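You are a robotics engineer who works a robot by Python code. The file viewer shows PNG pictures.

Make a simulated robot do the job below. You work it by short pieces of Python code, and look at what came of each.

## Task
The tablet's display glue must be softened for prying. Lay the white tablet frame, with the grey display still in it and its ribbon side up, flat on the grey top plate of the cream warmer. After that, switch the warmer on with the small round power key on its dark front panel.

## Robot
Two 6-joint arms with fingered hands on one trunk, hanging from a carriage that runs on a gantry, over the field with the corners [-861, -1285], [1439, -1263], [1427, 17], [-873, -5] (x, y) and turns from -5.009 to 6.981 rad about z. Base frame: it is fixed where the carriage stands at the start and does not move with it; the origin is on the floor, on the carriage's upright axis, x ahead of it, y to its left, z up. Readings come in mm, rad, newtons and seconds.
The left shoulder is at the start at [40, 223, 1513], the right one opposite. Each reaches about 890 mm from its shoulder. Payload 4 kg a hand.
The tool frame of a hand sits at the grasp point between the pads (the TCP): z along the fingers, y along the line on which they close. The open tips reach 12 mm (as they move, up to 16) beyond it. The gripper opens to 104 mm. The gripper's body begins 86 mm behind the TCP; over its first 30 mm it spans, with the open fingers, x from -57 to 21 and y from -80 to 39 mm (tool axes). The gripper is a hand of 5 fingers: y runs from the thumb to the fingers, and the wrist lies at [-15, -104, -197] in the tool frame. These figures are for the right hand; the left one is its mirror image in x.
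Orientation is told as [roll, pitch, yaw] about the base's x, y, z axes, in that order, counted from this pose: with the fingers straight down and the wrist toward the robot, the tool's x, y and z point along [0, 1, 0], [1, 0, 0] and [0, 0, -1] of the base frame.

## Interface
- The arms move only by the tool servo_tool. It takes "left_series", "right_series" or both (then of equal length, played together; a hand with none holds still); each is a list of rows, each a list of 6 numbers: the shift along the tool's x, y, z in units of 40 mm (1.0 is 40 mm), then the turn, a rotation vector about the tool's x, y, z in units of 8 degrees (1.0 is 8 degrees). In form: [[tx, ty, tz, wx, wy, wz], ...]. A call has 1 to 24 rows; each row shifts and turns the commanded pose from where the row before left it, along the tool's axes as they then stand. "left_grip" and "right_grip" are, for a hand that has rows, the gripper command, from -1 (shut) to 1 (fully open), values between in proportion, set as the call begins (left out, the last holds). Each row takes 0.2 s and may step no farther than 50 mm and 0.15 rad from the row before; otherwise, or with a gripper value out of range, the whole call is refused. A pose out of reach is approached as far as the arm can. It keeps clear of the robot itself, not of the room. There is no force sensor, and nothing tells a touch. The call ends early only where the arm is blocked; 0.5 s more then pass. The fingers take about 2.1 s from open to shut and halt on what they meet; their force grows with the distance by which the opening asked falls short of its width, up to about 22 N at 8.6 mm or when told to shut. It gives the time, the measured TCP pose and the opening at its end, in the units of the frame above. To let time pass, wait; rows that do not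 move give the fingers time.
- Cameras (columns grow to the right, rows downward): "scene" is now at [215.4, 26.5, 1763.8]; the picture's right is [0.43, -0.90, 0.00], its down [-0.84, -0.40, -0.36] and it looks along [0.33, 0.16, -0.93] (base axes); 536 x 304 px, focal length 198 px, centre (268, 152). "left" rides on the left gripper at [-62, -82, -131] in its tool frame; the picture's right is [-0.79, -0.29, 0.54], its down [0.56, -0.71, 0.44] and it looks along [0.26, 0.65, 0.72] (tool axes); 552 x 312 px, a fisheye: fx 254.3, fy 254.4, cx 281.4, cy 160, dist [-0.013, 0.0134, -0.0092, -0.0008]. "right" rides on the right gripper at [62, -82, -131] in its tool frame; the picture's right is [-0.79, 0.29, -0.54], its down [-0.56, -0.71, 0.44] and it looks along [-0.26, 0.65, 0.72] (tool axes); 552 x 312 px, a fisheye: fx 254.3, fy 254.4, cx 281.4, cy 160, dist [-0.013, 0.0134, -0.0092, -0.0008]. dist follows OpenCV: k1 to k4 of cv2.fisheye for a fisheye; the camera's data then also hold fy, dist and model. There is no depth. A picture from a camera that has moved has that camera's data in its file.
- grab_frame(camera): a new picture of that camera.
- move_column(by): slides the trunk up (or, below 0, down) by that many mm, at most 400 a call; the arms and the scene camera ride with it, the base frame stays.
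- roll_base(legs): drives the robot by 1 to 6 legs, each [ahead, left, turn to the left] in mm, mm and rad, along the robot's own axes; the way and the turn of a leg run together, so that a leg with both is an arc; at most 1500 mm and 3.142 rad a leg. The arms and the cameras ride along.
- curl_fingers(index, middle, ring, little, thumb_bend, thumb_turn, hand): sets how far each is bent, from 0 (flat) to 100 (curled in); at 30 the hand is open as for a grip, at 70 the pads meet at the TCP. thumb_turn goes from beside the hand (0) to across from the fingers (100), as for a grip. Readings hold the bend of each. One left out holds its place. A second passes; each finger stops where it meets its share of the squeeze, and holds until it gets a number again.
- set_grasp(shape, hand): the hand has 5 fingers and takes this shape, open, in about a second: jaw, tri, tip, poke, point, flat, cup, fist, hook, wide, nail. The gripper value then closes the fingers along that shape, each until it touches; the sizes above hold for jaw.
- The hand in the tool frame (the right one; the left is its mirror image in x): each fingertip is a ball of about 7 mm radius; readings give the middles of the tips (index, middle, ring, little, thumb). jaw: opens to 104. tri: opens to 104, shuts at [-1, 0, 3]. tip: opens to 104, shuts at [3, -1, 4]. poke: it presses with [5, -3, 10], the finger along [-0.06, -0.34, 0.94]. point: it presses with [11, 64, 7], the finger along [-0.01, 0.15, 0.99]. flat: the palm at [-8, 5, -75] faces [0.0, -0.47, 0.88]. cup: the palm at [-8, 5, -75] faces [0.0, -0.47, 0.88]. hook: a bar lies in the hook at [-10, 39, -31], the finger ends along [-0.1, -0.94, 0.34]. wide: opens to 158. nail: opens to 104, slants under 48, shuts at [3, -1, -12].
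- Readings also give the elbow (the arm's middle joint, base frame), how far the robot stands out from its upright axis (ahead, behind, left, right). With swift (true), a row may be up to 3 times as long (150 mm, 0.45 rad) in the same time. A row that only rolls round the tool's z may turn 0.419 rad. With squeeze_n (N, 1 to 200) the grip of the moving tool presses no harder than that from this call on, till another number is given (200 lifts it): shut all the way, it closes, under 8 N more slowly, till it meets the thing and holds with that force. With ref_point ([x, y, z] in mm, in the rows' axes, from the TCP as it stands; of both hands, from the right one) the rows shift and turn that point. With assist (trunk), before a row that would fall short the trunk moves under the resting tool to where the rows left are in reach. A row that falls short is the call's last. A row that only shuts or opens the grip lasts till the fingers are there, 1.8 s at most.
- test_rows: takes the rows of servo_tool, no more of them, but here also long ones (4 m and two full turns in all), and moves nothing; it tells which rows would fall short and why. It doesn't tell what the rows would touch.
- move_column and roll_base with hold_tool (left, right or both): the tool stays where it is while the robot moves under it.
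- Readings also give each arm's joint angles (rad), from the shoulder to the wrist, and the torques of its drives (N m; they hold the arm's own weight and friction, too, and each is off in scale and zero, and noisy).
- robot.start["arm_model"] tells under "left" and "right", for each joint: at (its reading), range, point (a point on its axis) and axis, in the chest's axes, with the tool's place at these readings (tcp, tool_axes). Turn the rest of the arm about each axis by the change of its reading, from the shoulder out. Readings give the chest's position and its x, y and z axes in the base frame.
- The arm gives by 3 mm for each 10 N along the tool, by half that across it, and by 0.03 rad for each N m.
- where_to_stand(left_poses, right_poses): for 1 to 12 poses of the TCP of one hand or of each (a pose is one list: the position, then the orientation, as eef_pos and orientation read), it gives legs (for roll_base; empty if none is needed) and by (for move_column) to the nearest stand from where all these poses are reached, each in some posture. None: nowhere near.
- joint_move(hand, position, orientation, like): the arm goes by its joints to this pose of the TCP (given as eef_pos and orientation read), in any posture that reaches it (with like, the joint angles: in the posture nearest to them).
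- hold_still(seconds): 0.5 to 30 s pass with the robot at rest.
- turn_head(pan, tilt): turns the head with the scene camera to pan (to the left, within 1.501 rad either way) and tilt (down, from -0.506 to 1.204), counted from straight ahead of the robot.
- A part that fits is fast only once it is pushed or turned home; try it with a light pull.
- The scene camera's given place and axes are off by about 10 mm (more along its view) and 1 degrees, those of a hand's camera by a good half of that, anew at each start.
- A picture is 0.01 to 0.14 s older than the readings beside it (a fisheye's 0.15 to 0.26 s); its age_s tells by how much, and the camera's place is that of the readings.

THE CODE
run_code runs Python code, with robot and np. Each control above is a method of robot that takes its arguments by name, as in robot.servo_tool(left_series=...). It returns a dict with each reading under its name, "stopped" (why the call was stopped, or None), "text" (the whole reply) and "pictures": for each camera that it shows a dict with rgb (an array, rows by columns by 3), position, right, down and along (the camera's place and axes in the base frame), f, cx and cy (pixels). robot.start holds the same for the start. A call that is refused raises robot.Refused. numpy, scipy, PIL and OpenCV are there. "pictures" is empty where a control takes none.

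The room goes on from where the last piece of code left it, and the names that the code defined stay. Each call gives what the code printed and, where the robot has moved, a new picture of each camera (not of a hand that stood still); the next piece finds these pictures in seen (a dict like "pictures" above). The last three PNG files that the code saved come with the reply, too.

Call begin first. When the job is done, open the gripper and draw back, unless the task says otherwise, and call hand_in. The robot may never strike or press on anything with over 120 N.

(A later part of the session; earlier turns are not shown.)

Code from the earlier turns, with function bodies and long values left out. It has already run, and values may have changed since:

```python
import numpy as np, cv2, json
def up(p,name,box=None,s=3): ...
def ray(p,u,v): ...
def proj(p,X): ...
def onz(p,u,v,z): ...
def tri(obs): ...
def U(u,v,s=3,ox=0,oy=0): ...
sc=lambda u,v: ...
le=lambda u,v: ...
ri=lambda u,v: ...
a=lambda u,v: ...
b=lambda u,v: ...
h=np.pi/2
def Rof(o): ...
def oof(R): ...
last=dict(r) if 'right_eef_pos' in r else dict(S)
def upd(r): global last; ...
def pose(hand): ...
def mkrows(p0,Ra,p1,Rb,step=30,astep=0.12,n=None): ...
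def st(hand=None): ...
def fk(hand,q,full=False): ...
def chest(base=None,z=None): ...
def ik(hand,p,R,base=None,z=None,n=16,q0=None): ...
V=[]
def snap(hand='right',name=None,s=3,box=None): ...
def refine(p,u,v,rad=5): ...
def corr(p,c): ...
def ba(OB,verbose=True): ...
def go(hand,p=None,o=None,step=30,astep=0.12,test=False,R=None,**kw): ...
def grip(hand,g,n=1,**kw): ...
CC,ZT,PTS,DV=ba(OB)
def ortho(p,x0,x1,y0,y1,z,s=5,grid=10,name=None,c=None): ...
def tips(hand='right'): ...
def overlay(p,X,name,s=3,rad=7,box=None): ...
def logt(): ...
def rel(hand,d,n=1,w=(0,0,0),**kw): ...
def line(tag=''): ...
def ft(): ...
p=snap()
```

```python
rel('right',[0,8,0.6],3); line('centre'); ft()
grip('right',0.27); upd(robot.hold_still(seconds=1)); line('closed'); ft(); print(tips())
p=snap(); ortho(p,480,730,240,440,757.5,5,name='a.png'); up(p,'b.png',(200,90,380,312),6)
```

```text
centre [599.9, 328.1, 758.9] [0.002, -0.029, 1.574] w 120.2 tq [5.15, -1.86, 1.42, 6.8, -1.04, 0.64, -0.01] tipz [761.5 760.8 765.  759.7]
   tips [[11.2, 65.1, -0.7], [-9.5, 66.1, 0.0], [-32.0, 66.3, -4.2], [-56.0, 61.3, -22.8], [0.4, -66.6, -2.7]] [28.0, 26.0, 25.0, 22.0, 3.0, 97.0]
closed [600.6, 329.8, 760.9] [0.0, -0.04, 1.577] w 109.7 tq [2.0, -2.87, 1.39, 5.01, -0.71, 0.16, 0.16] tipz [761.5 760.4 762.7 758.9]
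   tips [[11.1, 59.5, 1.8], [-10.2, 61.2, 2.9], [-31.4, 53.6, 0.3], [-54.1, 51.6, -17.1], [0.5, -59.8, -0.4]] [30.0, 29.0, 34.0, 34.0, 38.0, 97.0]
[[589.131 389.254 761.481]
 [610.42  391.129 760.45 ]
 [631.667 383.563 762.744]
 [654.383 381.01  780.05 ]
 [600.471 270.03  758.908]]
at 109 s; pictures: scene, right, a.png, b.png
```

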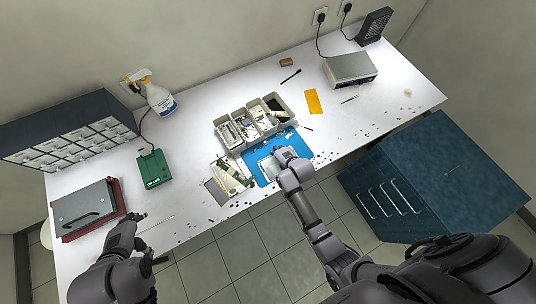

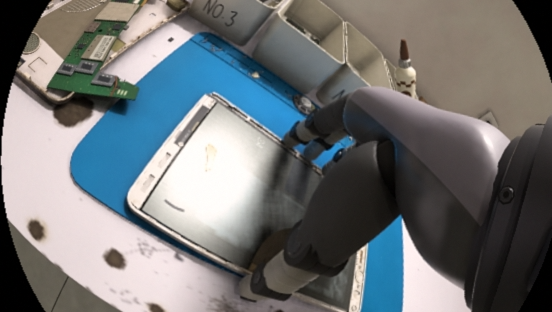

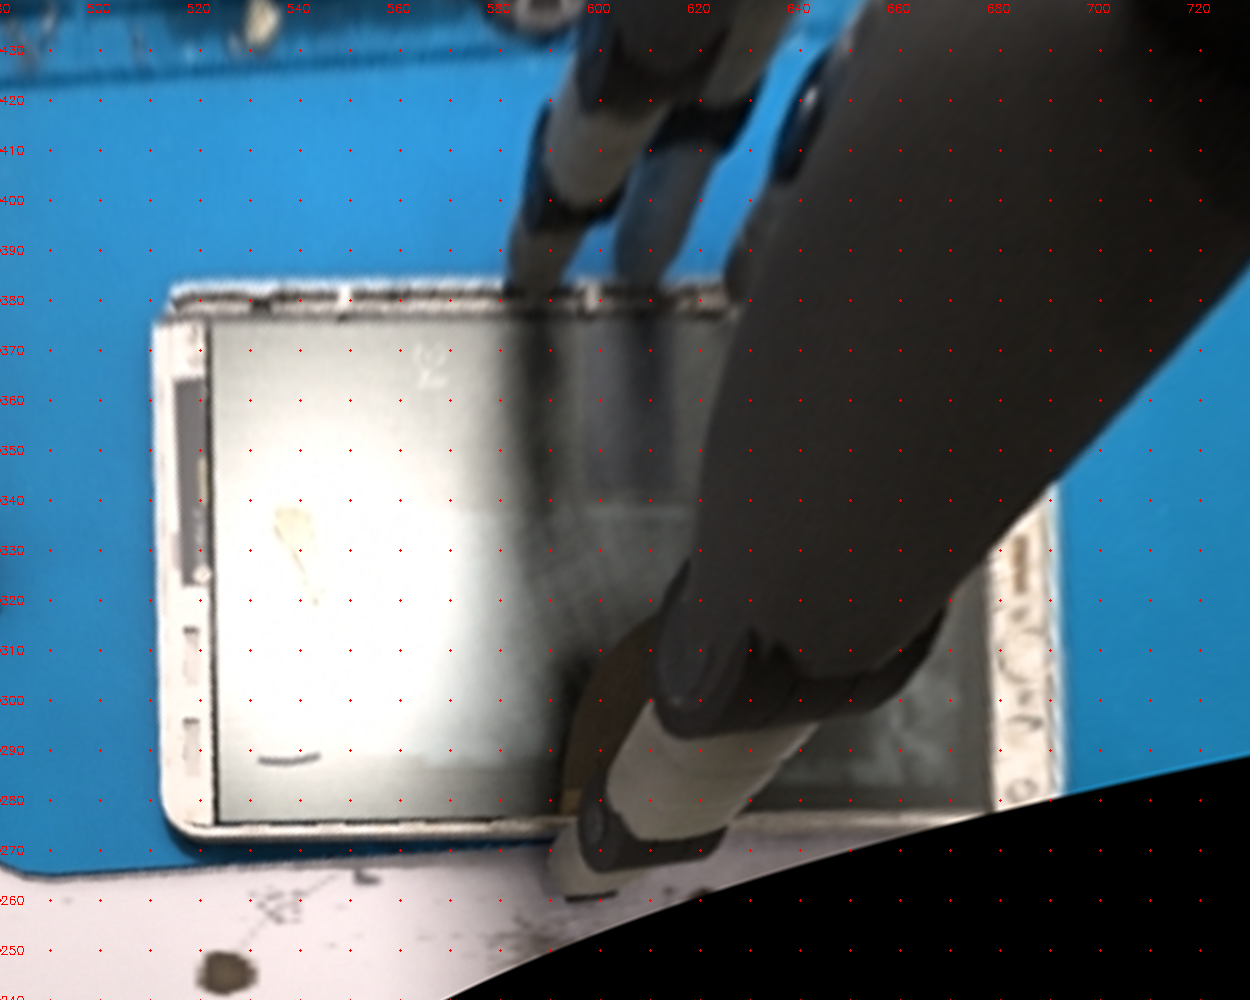

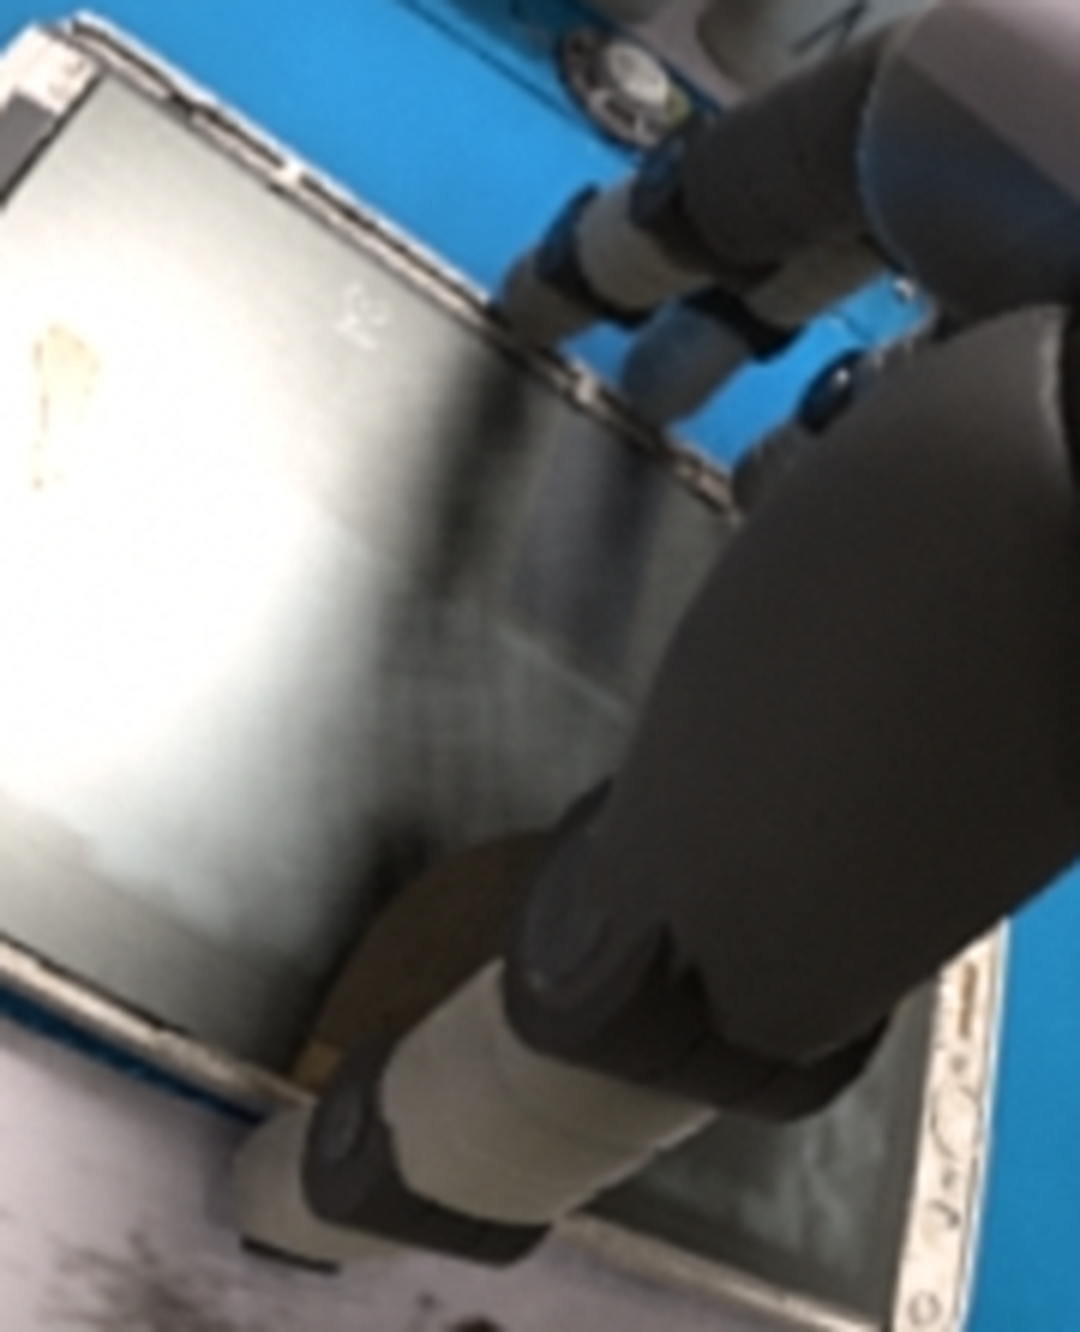

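```python
r=upd(robot.curl_fingers(ring=15,little=10,hand='right')); line('ring off'); ft(); print(tips())
p=snap(); up(p,'a.png',(200,90,380,312),6)
for i in range(3):
    rel('right',[0,0,2],3); line('lift'); ft()
p=snap(); up(p,'b.png',(200,90,380,312),6); up(p,'c.png')
```

```text
ring off [600.6, 330.3, 760.9] [0.002, -0.038, 1.577] w 105.9 tq [2.36, -1.79, 1.23, 5.25, -0.86, 0.02, 0.01] tipz [760.9 760.3 771.1 758.6]
   tips [[11.2, 58.7, 2.3], [-10.2, 61.2, 2.9], [-32.9, 78.1, -7.3], [-57.4, 65.1, -25.7], [-0.1, -60.8, 0.0]] [30.0, 29.0, 17.0, 16.0, 19.0, 97.0]
[[589.031 388.974 760.854]
 [610.414 391.629 760.307]
 [633.031 408.271 771.096]
 [657.653 394.736 788.94 ]
 [601.077 269.546 758.59 ]]
lift [601.5, 329.1, 762.4] [0.002, -0.038, 1.576] w 105.6 tq [2.83, -2.19, 1.54, 4.7, -0.95, -0.02, -0.05] tipz [762.4 761.8 772.6 760.1]
   tips [[11.2, 58.7, 2.3], [-10.2, 61.2, 2.9], [-32.9, 78.1, -7.3], [-57.4, 65.1, -25.7], [-0.1, -60.8, 0.0]] [30.0, 29.0, 17.0, 16.0, 15.0, 97.0]
lift [601.0, 328.2, 762.5] [0.003, -0.034, 1.577] w 103.6 tq [3.67, -2.13, 1.63, 5.73, -0.9, 0.1, 0.06] tipz [761.7 761.7 772.4 760. ]
   tips [[10.6, 57.9, 2.8], [-10.2, 61.2, 2.9], [-32.9, 78.1, -7.3], [-57.4, 65.1, -25.7], [0.0, -60.3, 0.5]] [31.0, 29.0, 17.0, 16.0, 16.0, 97.0]
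lift [601.5, 328.0, 764.8] [0.004, -0.032, 1.577] w 100.0 tq [3.73, -2.18, 1.98, 5.79, -0.87, 0.37, 0.01] tipz [764.  763.3 775.7 761.2]
   tips [[10.7, 56.2, 2.6], [-10.1, 59.6, 3.4], [-32.9, 79.2, -8.5], [-57.5, 66.1, -27.2], [-0.3, -59.3, 1.7]] [33.0, 30.0, 16.0, 13.0, 18.0, 98.0]
at 116 s; pictures: scene, right, a.png, b.png, c.png
```

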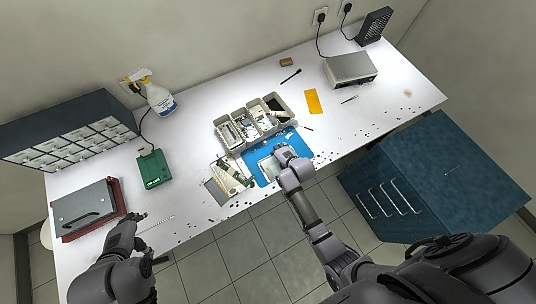

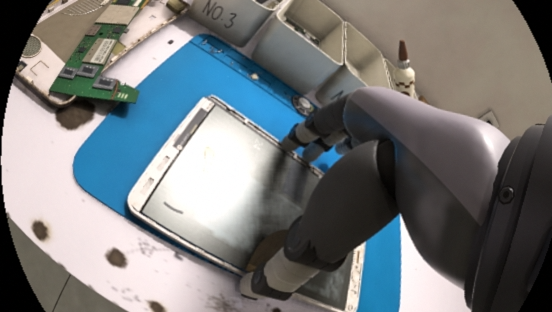

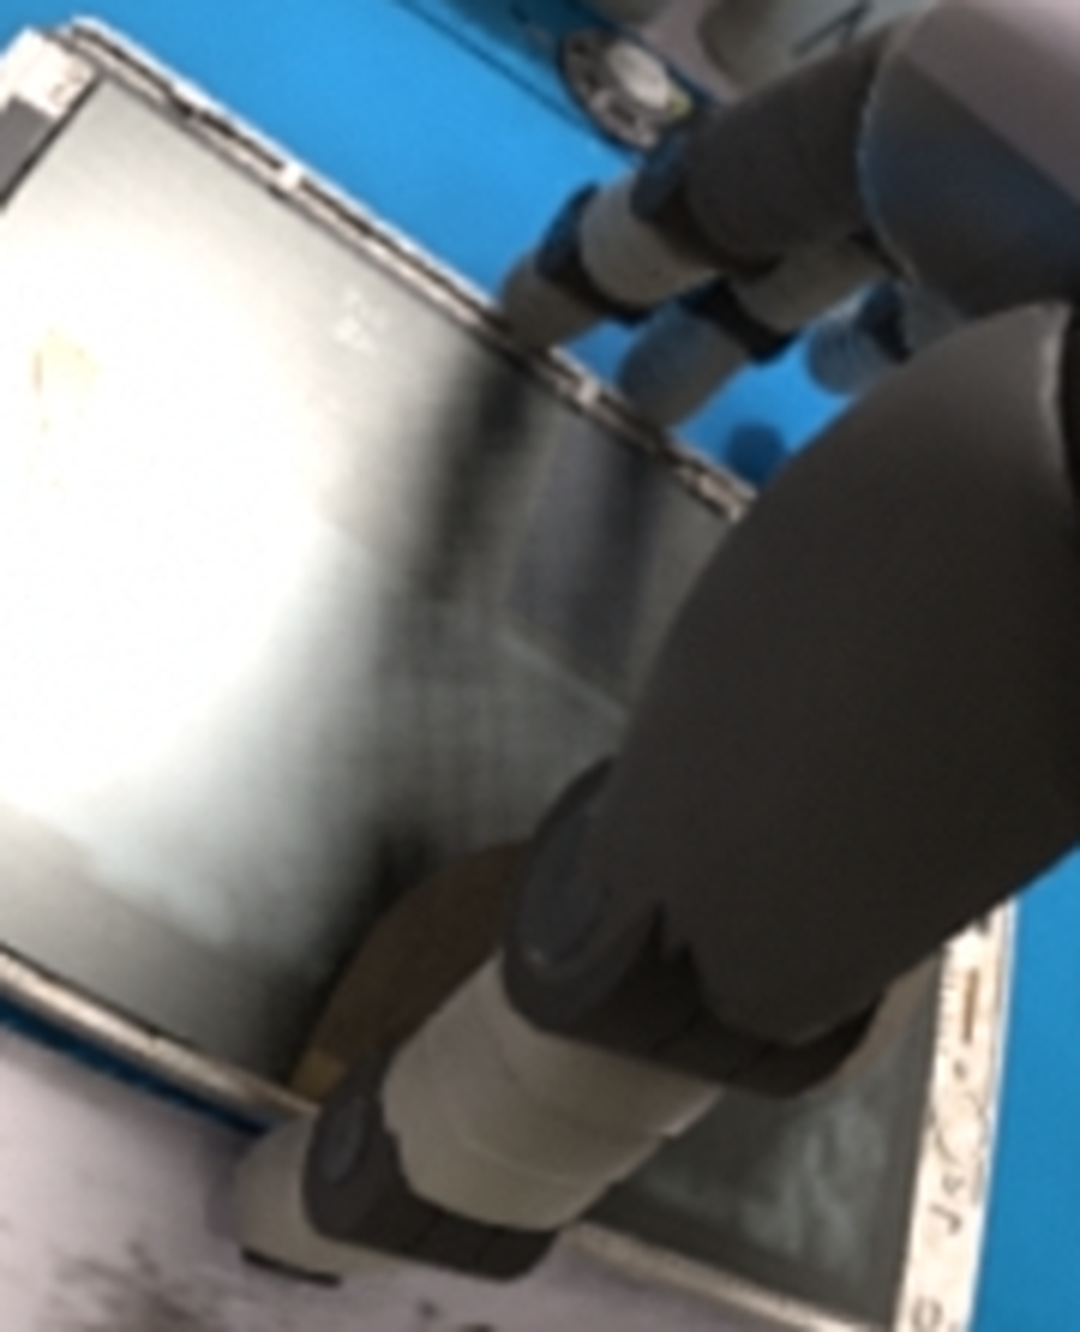

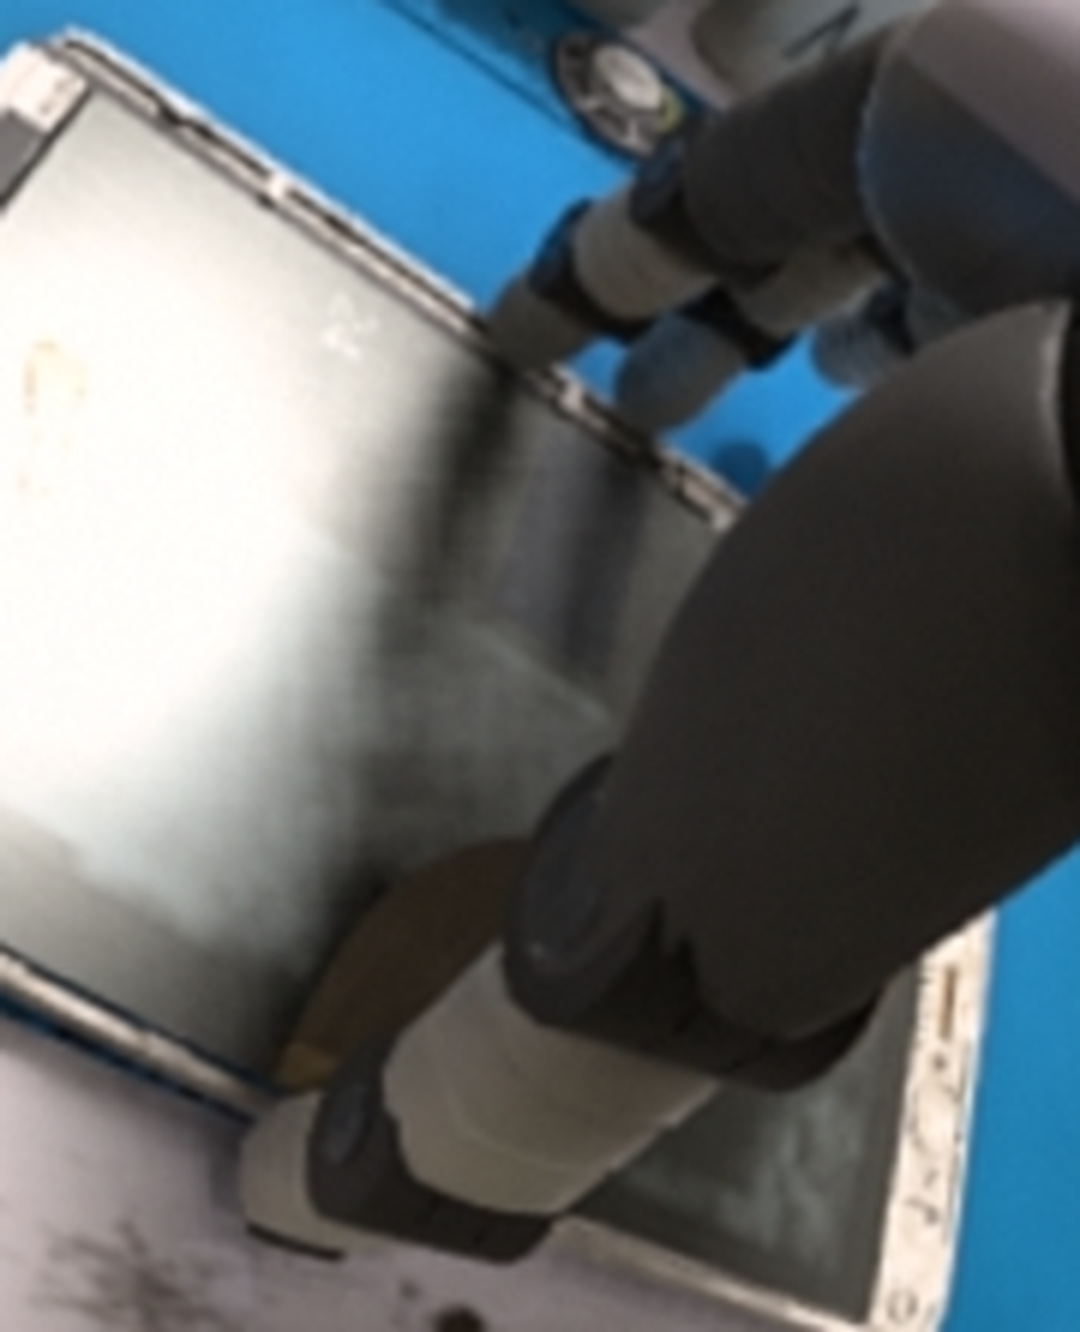

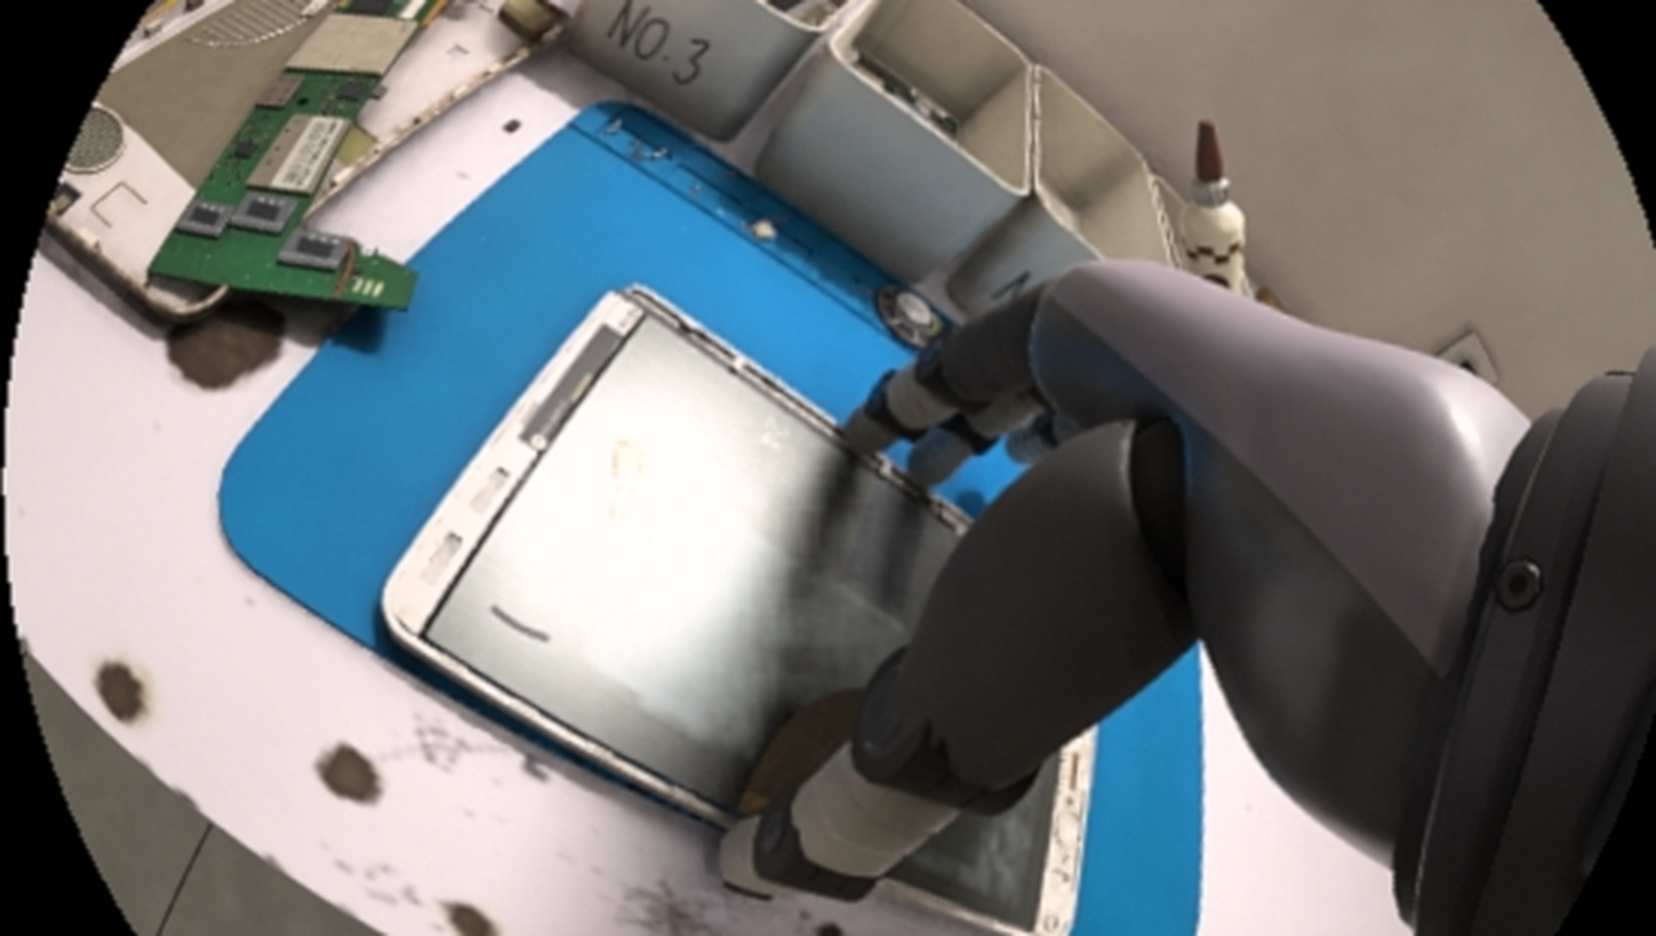

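```python
r=upd(robot.set_grasp(shape='wide',hand='right'))
rel('right',[0,0,30],3); grip('right',0.55)
go('right',[660,260,840],[0,0,h]); p=snap(); st('right')
ortho(p,460,760,190,420,750,4,name='a.png')
ortho(V[3],600,780,190,330,750,7,name='b.png')
print(tri([(corr(V[1],CC),*U(757,753)),(corr(V[3],CC),*U(622,608)),(corr(V[4],CC),*U(655,866)),(corr(V[5],CC),*U(777,735))]))
for X in ([(24,433)],):pass
# bench edge and apron from the low view
q=corr(V[5],CC)
for uv in [(150,345),(400,590),(700,790)]: print('edge',onz(q,*U(*uv),750))
```

```text
right [659.3, 259.4, 839.1] [-0.001, 0.006, 1.567] w 121.6 q [-0.365, 0.056, 0.0, 2.049, 0.038, -1.044, 0.021] elb [613.2, -151.8, 1030.4]
t 121.0 base [372.2, -96.0, 1.556] chest [372.5, -99.2, 1362.9]
(array([699.81 , 267.308, 750.683]), [0.6, 0.8, 0.6, 0.1])
edge [526.193 227.868 750.   ]
edge [609.33  225.923 750.   ]
edge [681.235 228.929 750.   ]
at 121 s; pictures: scene, right, a.png, b.png
```

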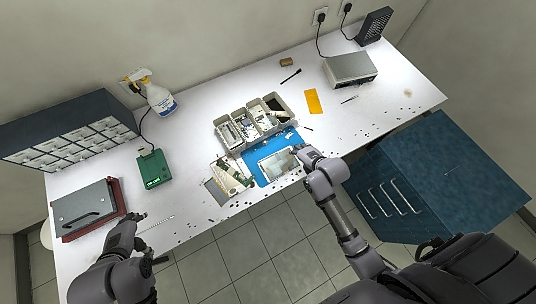

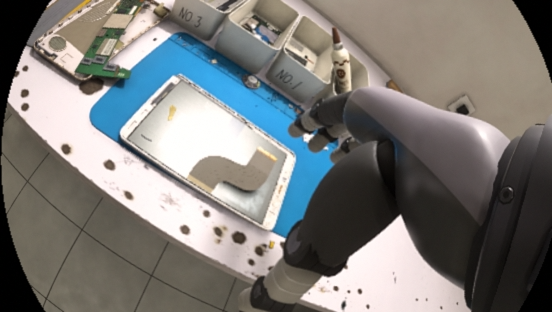

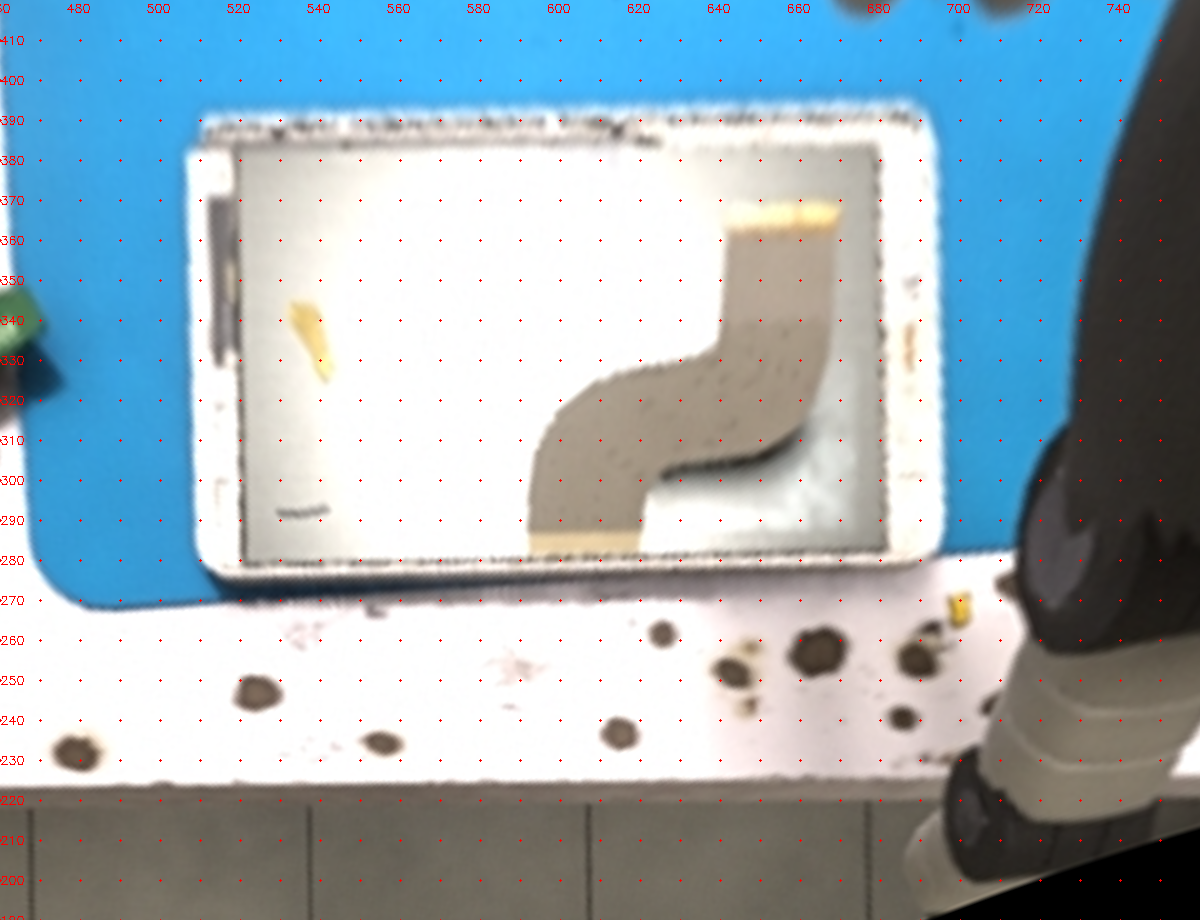

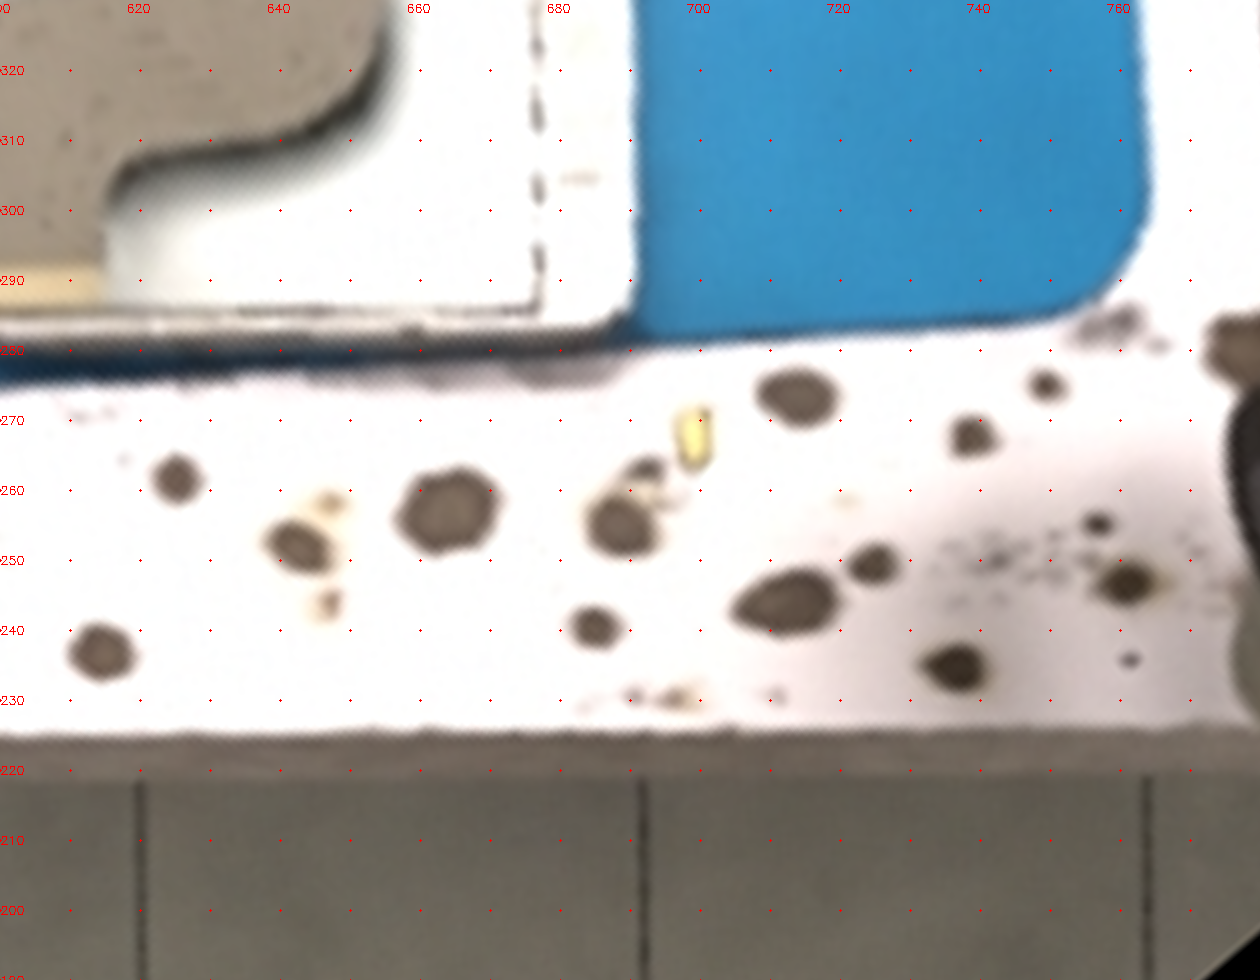

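```python
def Rsup(yaw,pitch=0.0):
    # fingers (tool z) point along yaw, tool y down; pitch>0 tips the fingers down
    z=np.array([np.cos(yaw)*np.cos(pitch),np.sin(yaw)*np.cos(pitch),-np.sin(pitch)])
    x=np.array([np.sin(yaw),-np.cos(yaw),0]); y=np.cross(z,x)
    return np.array([x,y,z]).T
print(Rsup(h))
for lat in (-230,-350):
  for dz in (-330,-450):
    for yaw in (0,0.5,-0.4):
        s=ik('right',[580,lat,dz],Rsup(yaw),[0,0,0],0,n=8)
        print(lat,dz,yaw,[q.round(2).tolist() for q in s])
```

```text
[[ 1.  0.  0.]
 [-0. -0.  1.]
 [ 0. -1. -0.]]
-230 -330 0 []
-230 -330 0.5 [[0.11, 0.47, 0.0, 1.73, -2.26, 0.99, -0.5], [0.1, 0.13, 0.0, 2.01, 0.51, -1.24, 2.75]]
-230 -330 -0.4 [[0.11, -0.1, 0.0, 1.98, 2.73, 1.21, 0.33]]
-230 -450 0 []
-230 -450 0.5 [[0.06, 0.33, 0.0, 1.4, -2.14, 0.74, -0.89], [0.04, 0.1, 0.0, 1.7, 0.58, -0.94, 2.53]]
-230 -450 -0.4 [[0.06, -0.08, 0.0, 1.67, 2.66, 0.89, 0.51], [0.07, -0.32, 0.0, 1.4, -0.9, -0.69, -2.39]]
-350 -330 0 [[0.06, 0.63, 0.0, 1.83, -2.64, 0.93, 0.19]]
-350 -330 0.5 [[0.08, 0.74, 0.0, 1.53, -1.84, 0.85, -0.74], [0.05, 0.59, 0.0, 1.91, 0.91, -1.01, 2.8]]
-350 -330 -0.4 [[0.14, -0.08, 0.0, 1.83, -0.42, -1.1, -2.75]]
-350 -450 0 [[0.01, 0.46, 0.0, 1.51, -2.64, 0.6, -0.05]]
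-350 -450 0.5 [[0.09, 0.53, 0.0, 1.19, -1.73, 0.74, -1.17], [0.05, 0.43, 0.0, 1.6, 0.96, -0.85, 2.47]]
-350 -450 -0.4 [[0.07, -0.05, 0.0, 1.48, -0.53, -0.73, -2.51]]
at 121 s; pictures: none, as the robot has not moved
```

```python
og=[0,-0.025,h+0.01]
go('right',[603,329,800],og); grip('right',0.5)
go('right',[603,329,772],og,step=15); line(); ft()
dz=757.8-last['right_eef_pos'][2]
rel('right',[0,0,dz+2],4); line(); 
dz=757.9-last['right_eef_pos'][2]
rel('right',[0,0,max(dz,-2.5)],2); line('down'); ft(); print(tips())
rel('right',[-3,-40,0],20); line('push'); ft(); print(tips())
p=snap(); ortho(p,460,760,190,420,757,4,name='a.png')
```

```text
[605.2, 330.6, 772.4] [-0.001, -0.024, 1.584] w 117.8 tq [4.98, -1.7, 1.99, 7.09, -1.09, 0.91, 0.01] tipz [775.3 774.2 778.5 772.9]
   tips [[12.0, 66.1, -1.3], [-10.1, 66.8, -0.2], [-31.8, 65.9, -4.5], [-55.6, 61.0, -22.8], [-0.2, -67.3, -2.1]] [27.0, 26.0, 25.0, 21.0, 9.0, 97.0]
 [603.3, 330.0, 760.6] [-0.001, -0.024, 1.584] w 117.8 tq [5.14, -1.29, 1.5, 7.08, -1.04, 0.83, 0.03] tipz [763.5 762.4 766.7 761.1]
down [604.0, 328.9, 757.5] [-0.002, -0.025, 1.585] w 117.8 tq [5.44, -1.43, 1.68, 6.94, -1.11, 0.82, 0.09] tipz [760.4 759.4 763.7 757.9]
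   tips [[12.0, 66.1, -1.3], [-10.1, 66.8, -0.2], [-31.8, 65.9, -4.5], [-55.6, 61.0, -22.8], [-0.2, -67.3, -2.1]] [27.0, 26.0, 25.0, 21.0, 9.0, 97.0]
[[591.061 394.77  760.428]
 [613.15  395.81  759.39 ]
 [634.854 395.11  763.709]
 [658.691 390.091 781.929]
 [605.152 261.578 757.917]]
push [600.9, 290.2, 759.1] [-0.002, -0.025, 1.585] w 118.7 tq [2.08, -2.44, 1.93, 7.18, -0.95, 0.69, 0.06] tipz [761.6 760.7 765.3 759.5]
   tips [[12.2, 65.0, -0.9], [-10.3, 66.3, 0.1], [-31.8, 65.9, -4.5], [-55.6, 61.0, -22.8], [-0.2, -67.3, -2.1]] [27.0, 26.0, 25.0, 21.0, 8.0, 97.0]
[[587.777 354.978 761.6  ]
 [610.258 356.621 760.678]
 [631.754 356.41  765.309]
 [655.591 351.391 783.529]
 [602.052 222.878 759.517]]
at 131 s; pictures: scene, right, a.png
```

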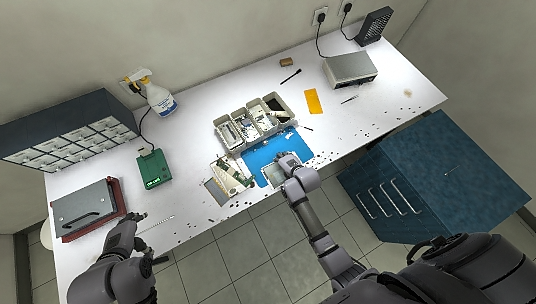

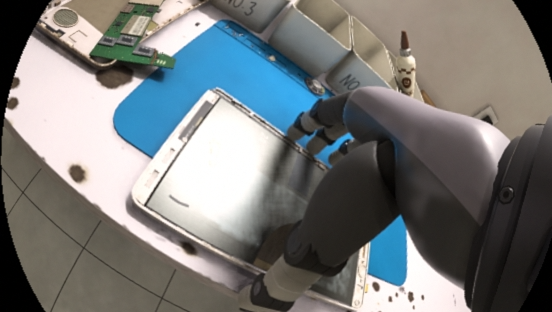

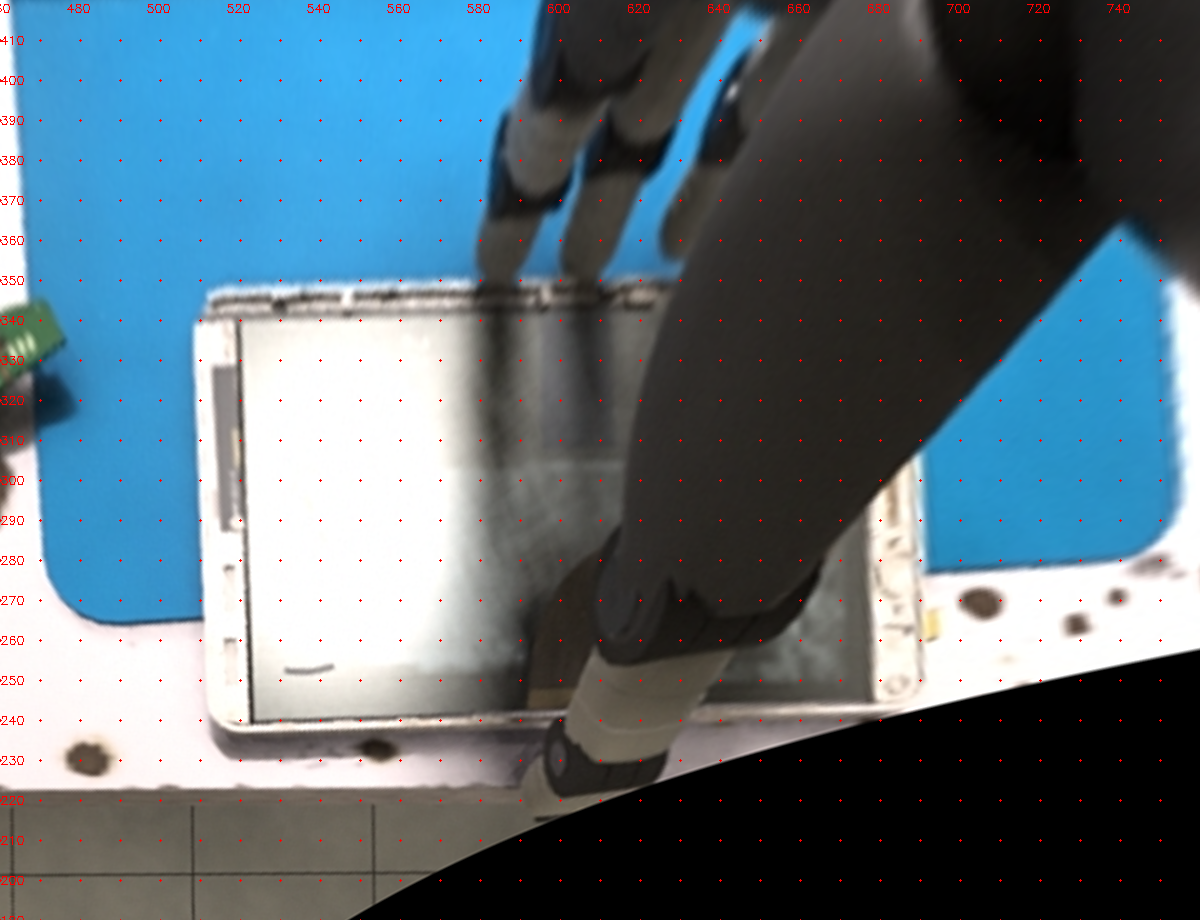

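```python
rel('right',[-1,-32,0],16); line('push'); ft(); print(tips())
p=snap(); ortho(p,460,760,160,390,756,4,name='a.png')
```

```text
push [599.0, 258.4, 759.3] [-0.003, -0.029, 1.584] w 118.3 tq [-0.84, -2.34, 1.84, 5.53, -0.92, 0.24, 0.03] tipz [762.2 762.6 765.8 759.4]
   tips [[11.8, 66.0, -1.0], [-10.0, 66.9, -1.3], [-31.8, 65.9, -4.5], [-55.6, 61.0, -22.8], [-0.2, -67.3, -2.1]] [27.0, 26.0, 25.0, 21.0, 8.0, 97.0]
[[586.327 324.183 762.178]
 [608.113 325.359 762.569]
 [629.916 324.553 765.804]
 [653.73  319.436 784.026]
 [600.083 191.076 759.448]]
at 135 s; pictures: scene, right, a.png
```

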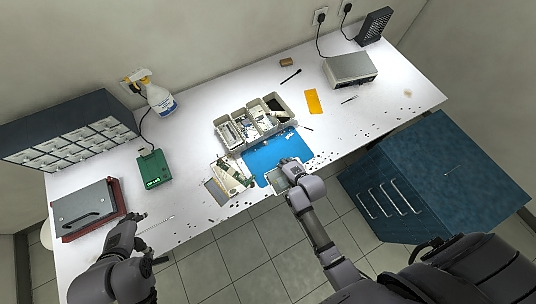

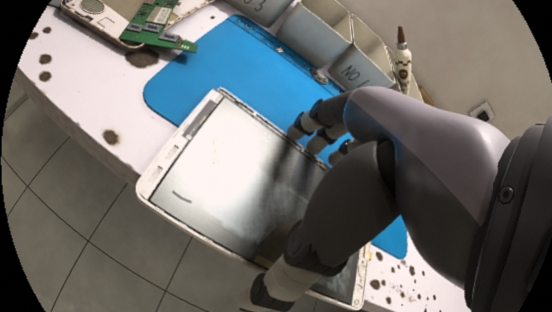

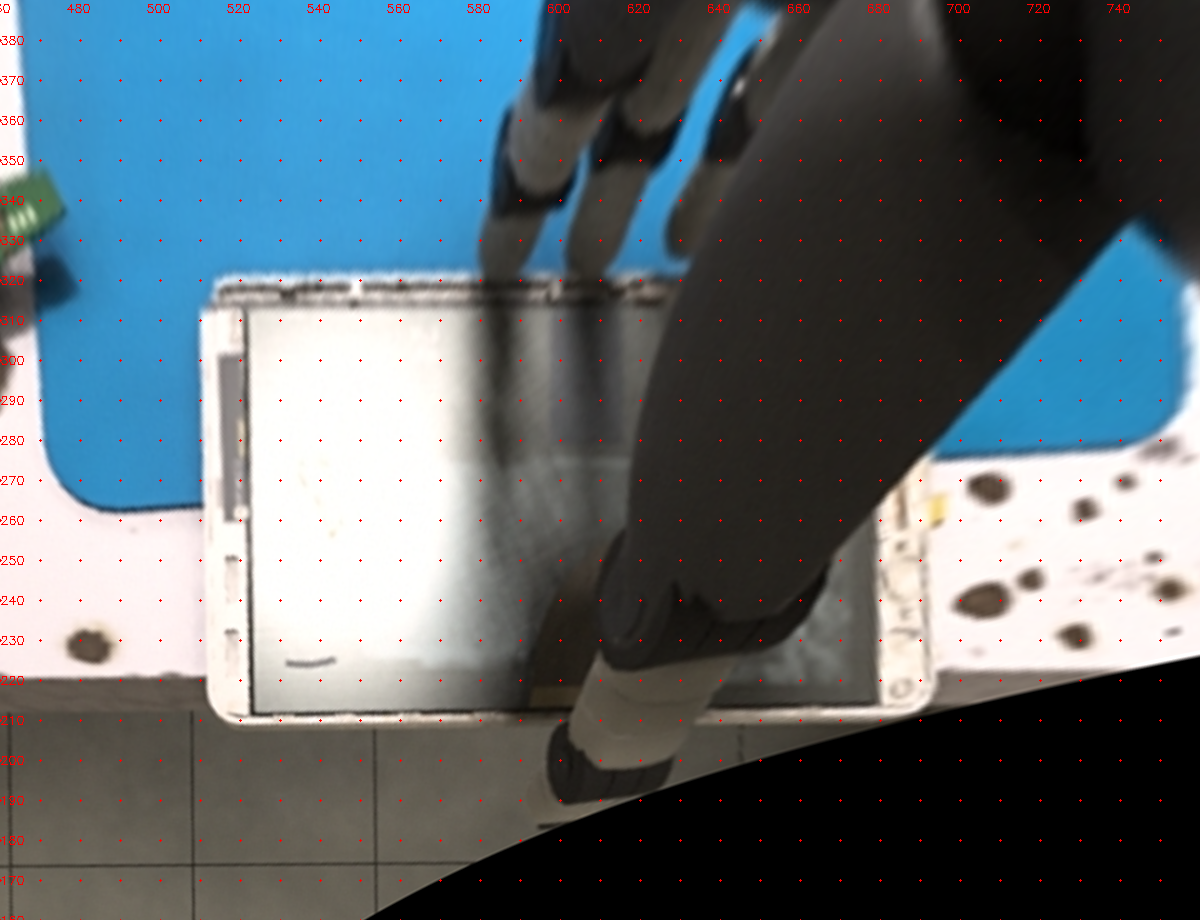

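```python
rel('right',[0,11,0],4); line('back'); ft(); print(tips())
p=snap(); ortho(p,460,760,160,390,756,4,name='a.png')
```

```text
back [599.8, 268.3, 759.1] [-0.002, -0.025, 1.584] w 117.1 tq [1.95, -2.61, 2.09, 6.61, -1.12, 1.01, -0.01] tipz [762.2 761.6 765.3 759.5]
   tips [[12.2, 65.6, -1.5], [-9.7, 65.8, -0.8], [-31.8, 65.9, -4.5], [-55.6, 61.0, -22.8], [-0.2, -67.3, -2.1]] [27.0, 26.0, 25.0, 21.0, 8.0, 97.0]
[[586.733 333.676 762.215]
 [608.629 334.181 761.564]
 [630.72  334.479 765.309]
 [654.552 329.436 783.529]
 [600.885 200.977 759.517]]
at 137 s; pictures: scene, right, a.png
```

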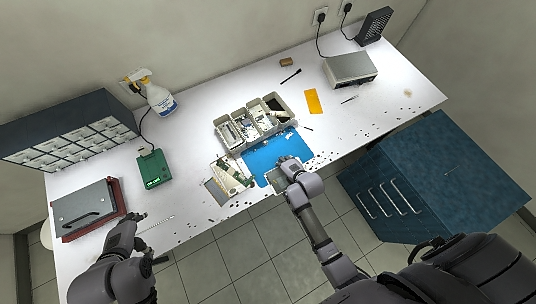

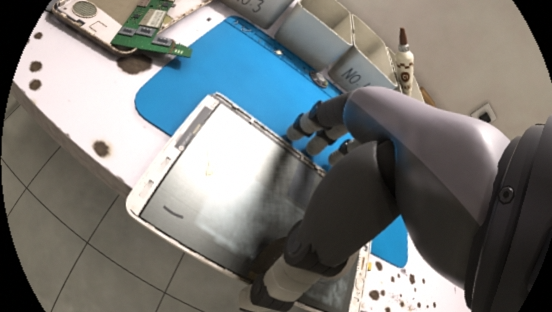

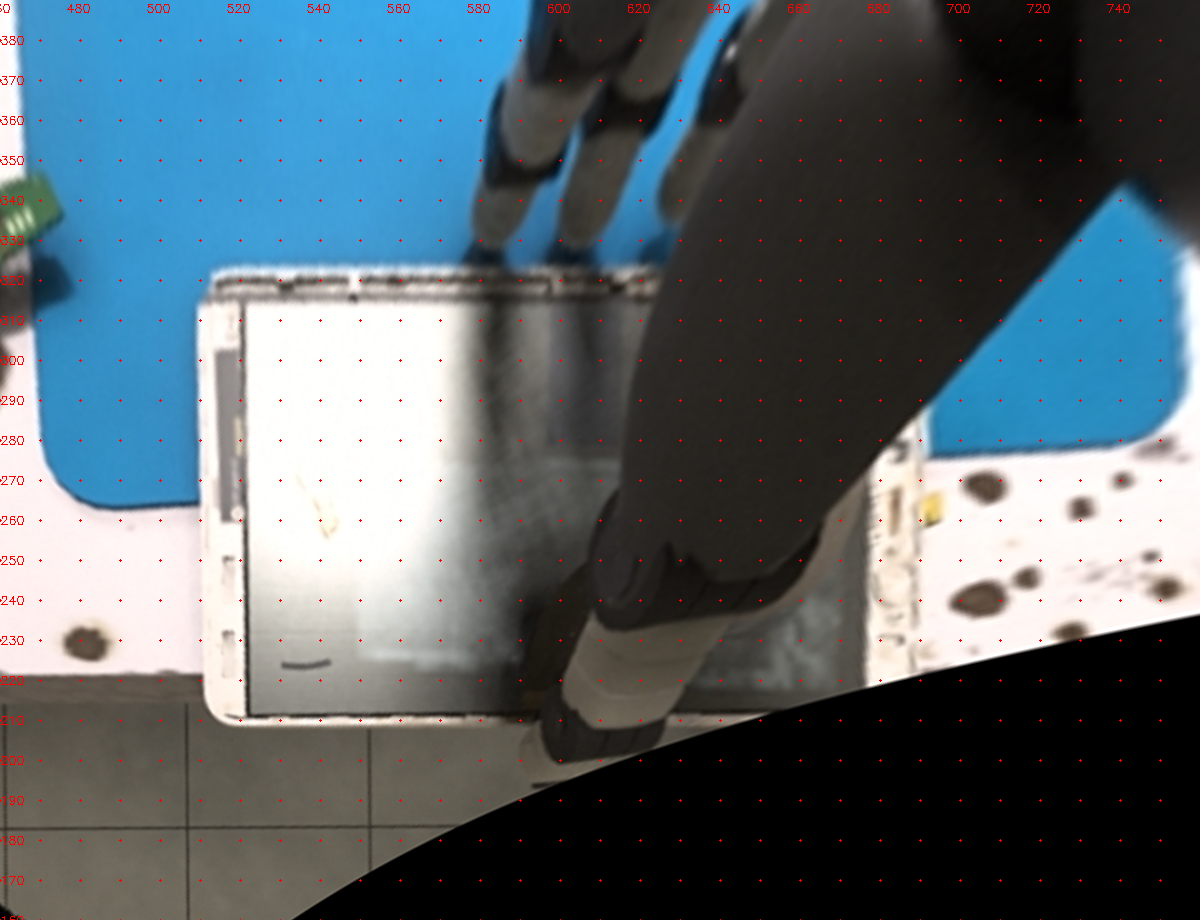

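```python
rel('right',[0,0,-1.5]); line('down')
rel('right',[0,-26,0],14); line('push'); ft(); print(tips())
p=snap(); ortho(p,460,760,160,390,756,4,name='a.png')
```

```text
down [599.1, 268.1, 757.2] [-0.001, -0.026, 1.585] w 117.1 tq [2.53, -2.05, 1.73, 6.16, -1.06, 0.89, 0.1] tipz [760.4 759.7 763.4 757.5]
push [601.1, 242.6, 757.2] [-0.002, -0.03, 1.587] w 119.1 tq [-0.51, -1.57, 1.49, 5.98, -0.8, 0.25, -0.04] tipz [760.6 760.3 763.7 757.3]
   tips [[12.2, 65.6, -1.5], [-10.5, 68.3, -1.0], [-31.8, 65.9, -4.5], [-55.6, 61.0, -22.8], [-0.2, -67.3, -2.1]] [27.0, 25.0, 25.0, 21.0, 7.0, 97.0]
[[587.837 307.92  760.643]
 [610.491 311.    760.269]
 [631.822 308.84  763.738]
 [655.67  303.778 781.931]
 [602.387 175.279 757.281]]
at 142 s; pictures: scene, right, a.png
```

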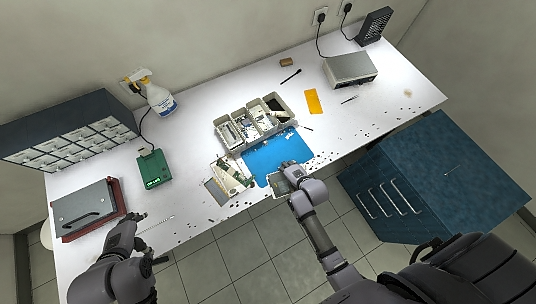

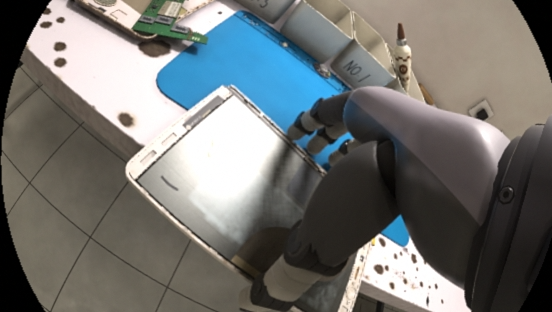

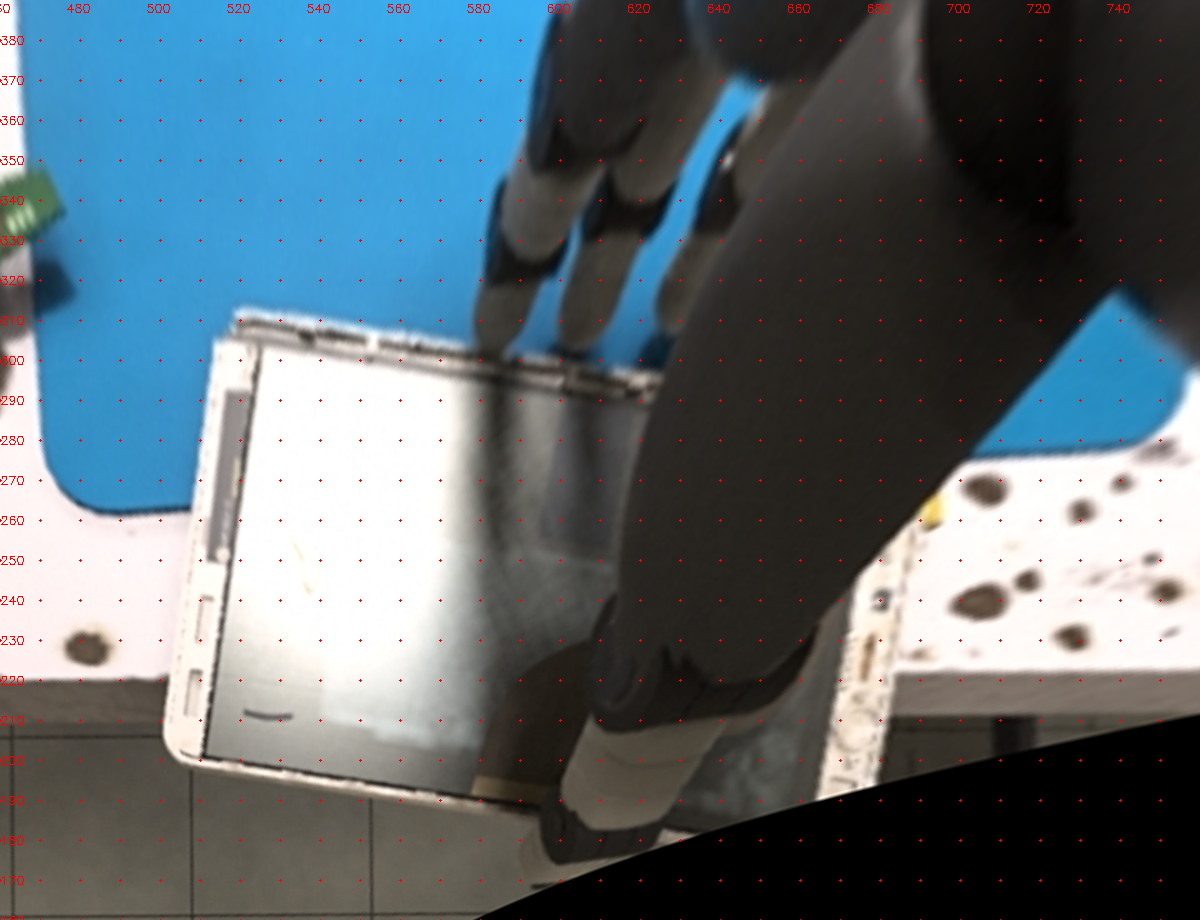

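```python
rel('right',[0,1.5,1.0]); grip('right',0.8); rel('right',[0,0,25],5)
go('right',[650,215,850],[0,0,h]); p=snap(); iA=len(V)-1; st('right')
ortho(p,480,720,160,340,755.5,5,name='a.png')
go('right',[690,170,830],[0,-0.1,h+0.1]); p=snap(); iB=len(V)-1; st('right')
ortho(p,480,720,160,340,755.5,5,name='b.png')
```

```text
right [651.3, 214.5, 849.0] [0.002, 0.0, 1.568] w 140.8 q [-0.503, 0.031, 0.0, 2.166, 0.023, -1.018, 0.012] elb [603.3, -203.7, 1048.3]
t 146.5 base [372.2, -96.0, 1.556] chest [372.6, -99.3, 1362.9]
right [688.2, 170.9, 830.1] [-0.001, -0.102, 1.667] w 140.8 q [-0.724, 0.286, 0.0, 2.138, 0.162, -0.653, 0.077] elb [691.1, -256.9, 1095.4]
t 148.0 base [372.2, -96.0, 1.556] chest [372.3, -99.1, 1362.9]
at 148 s; pictures: scene, right, a.png, b.png
```

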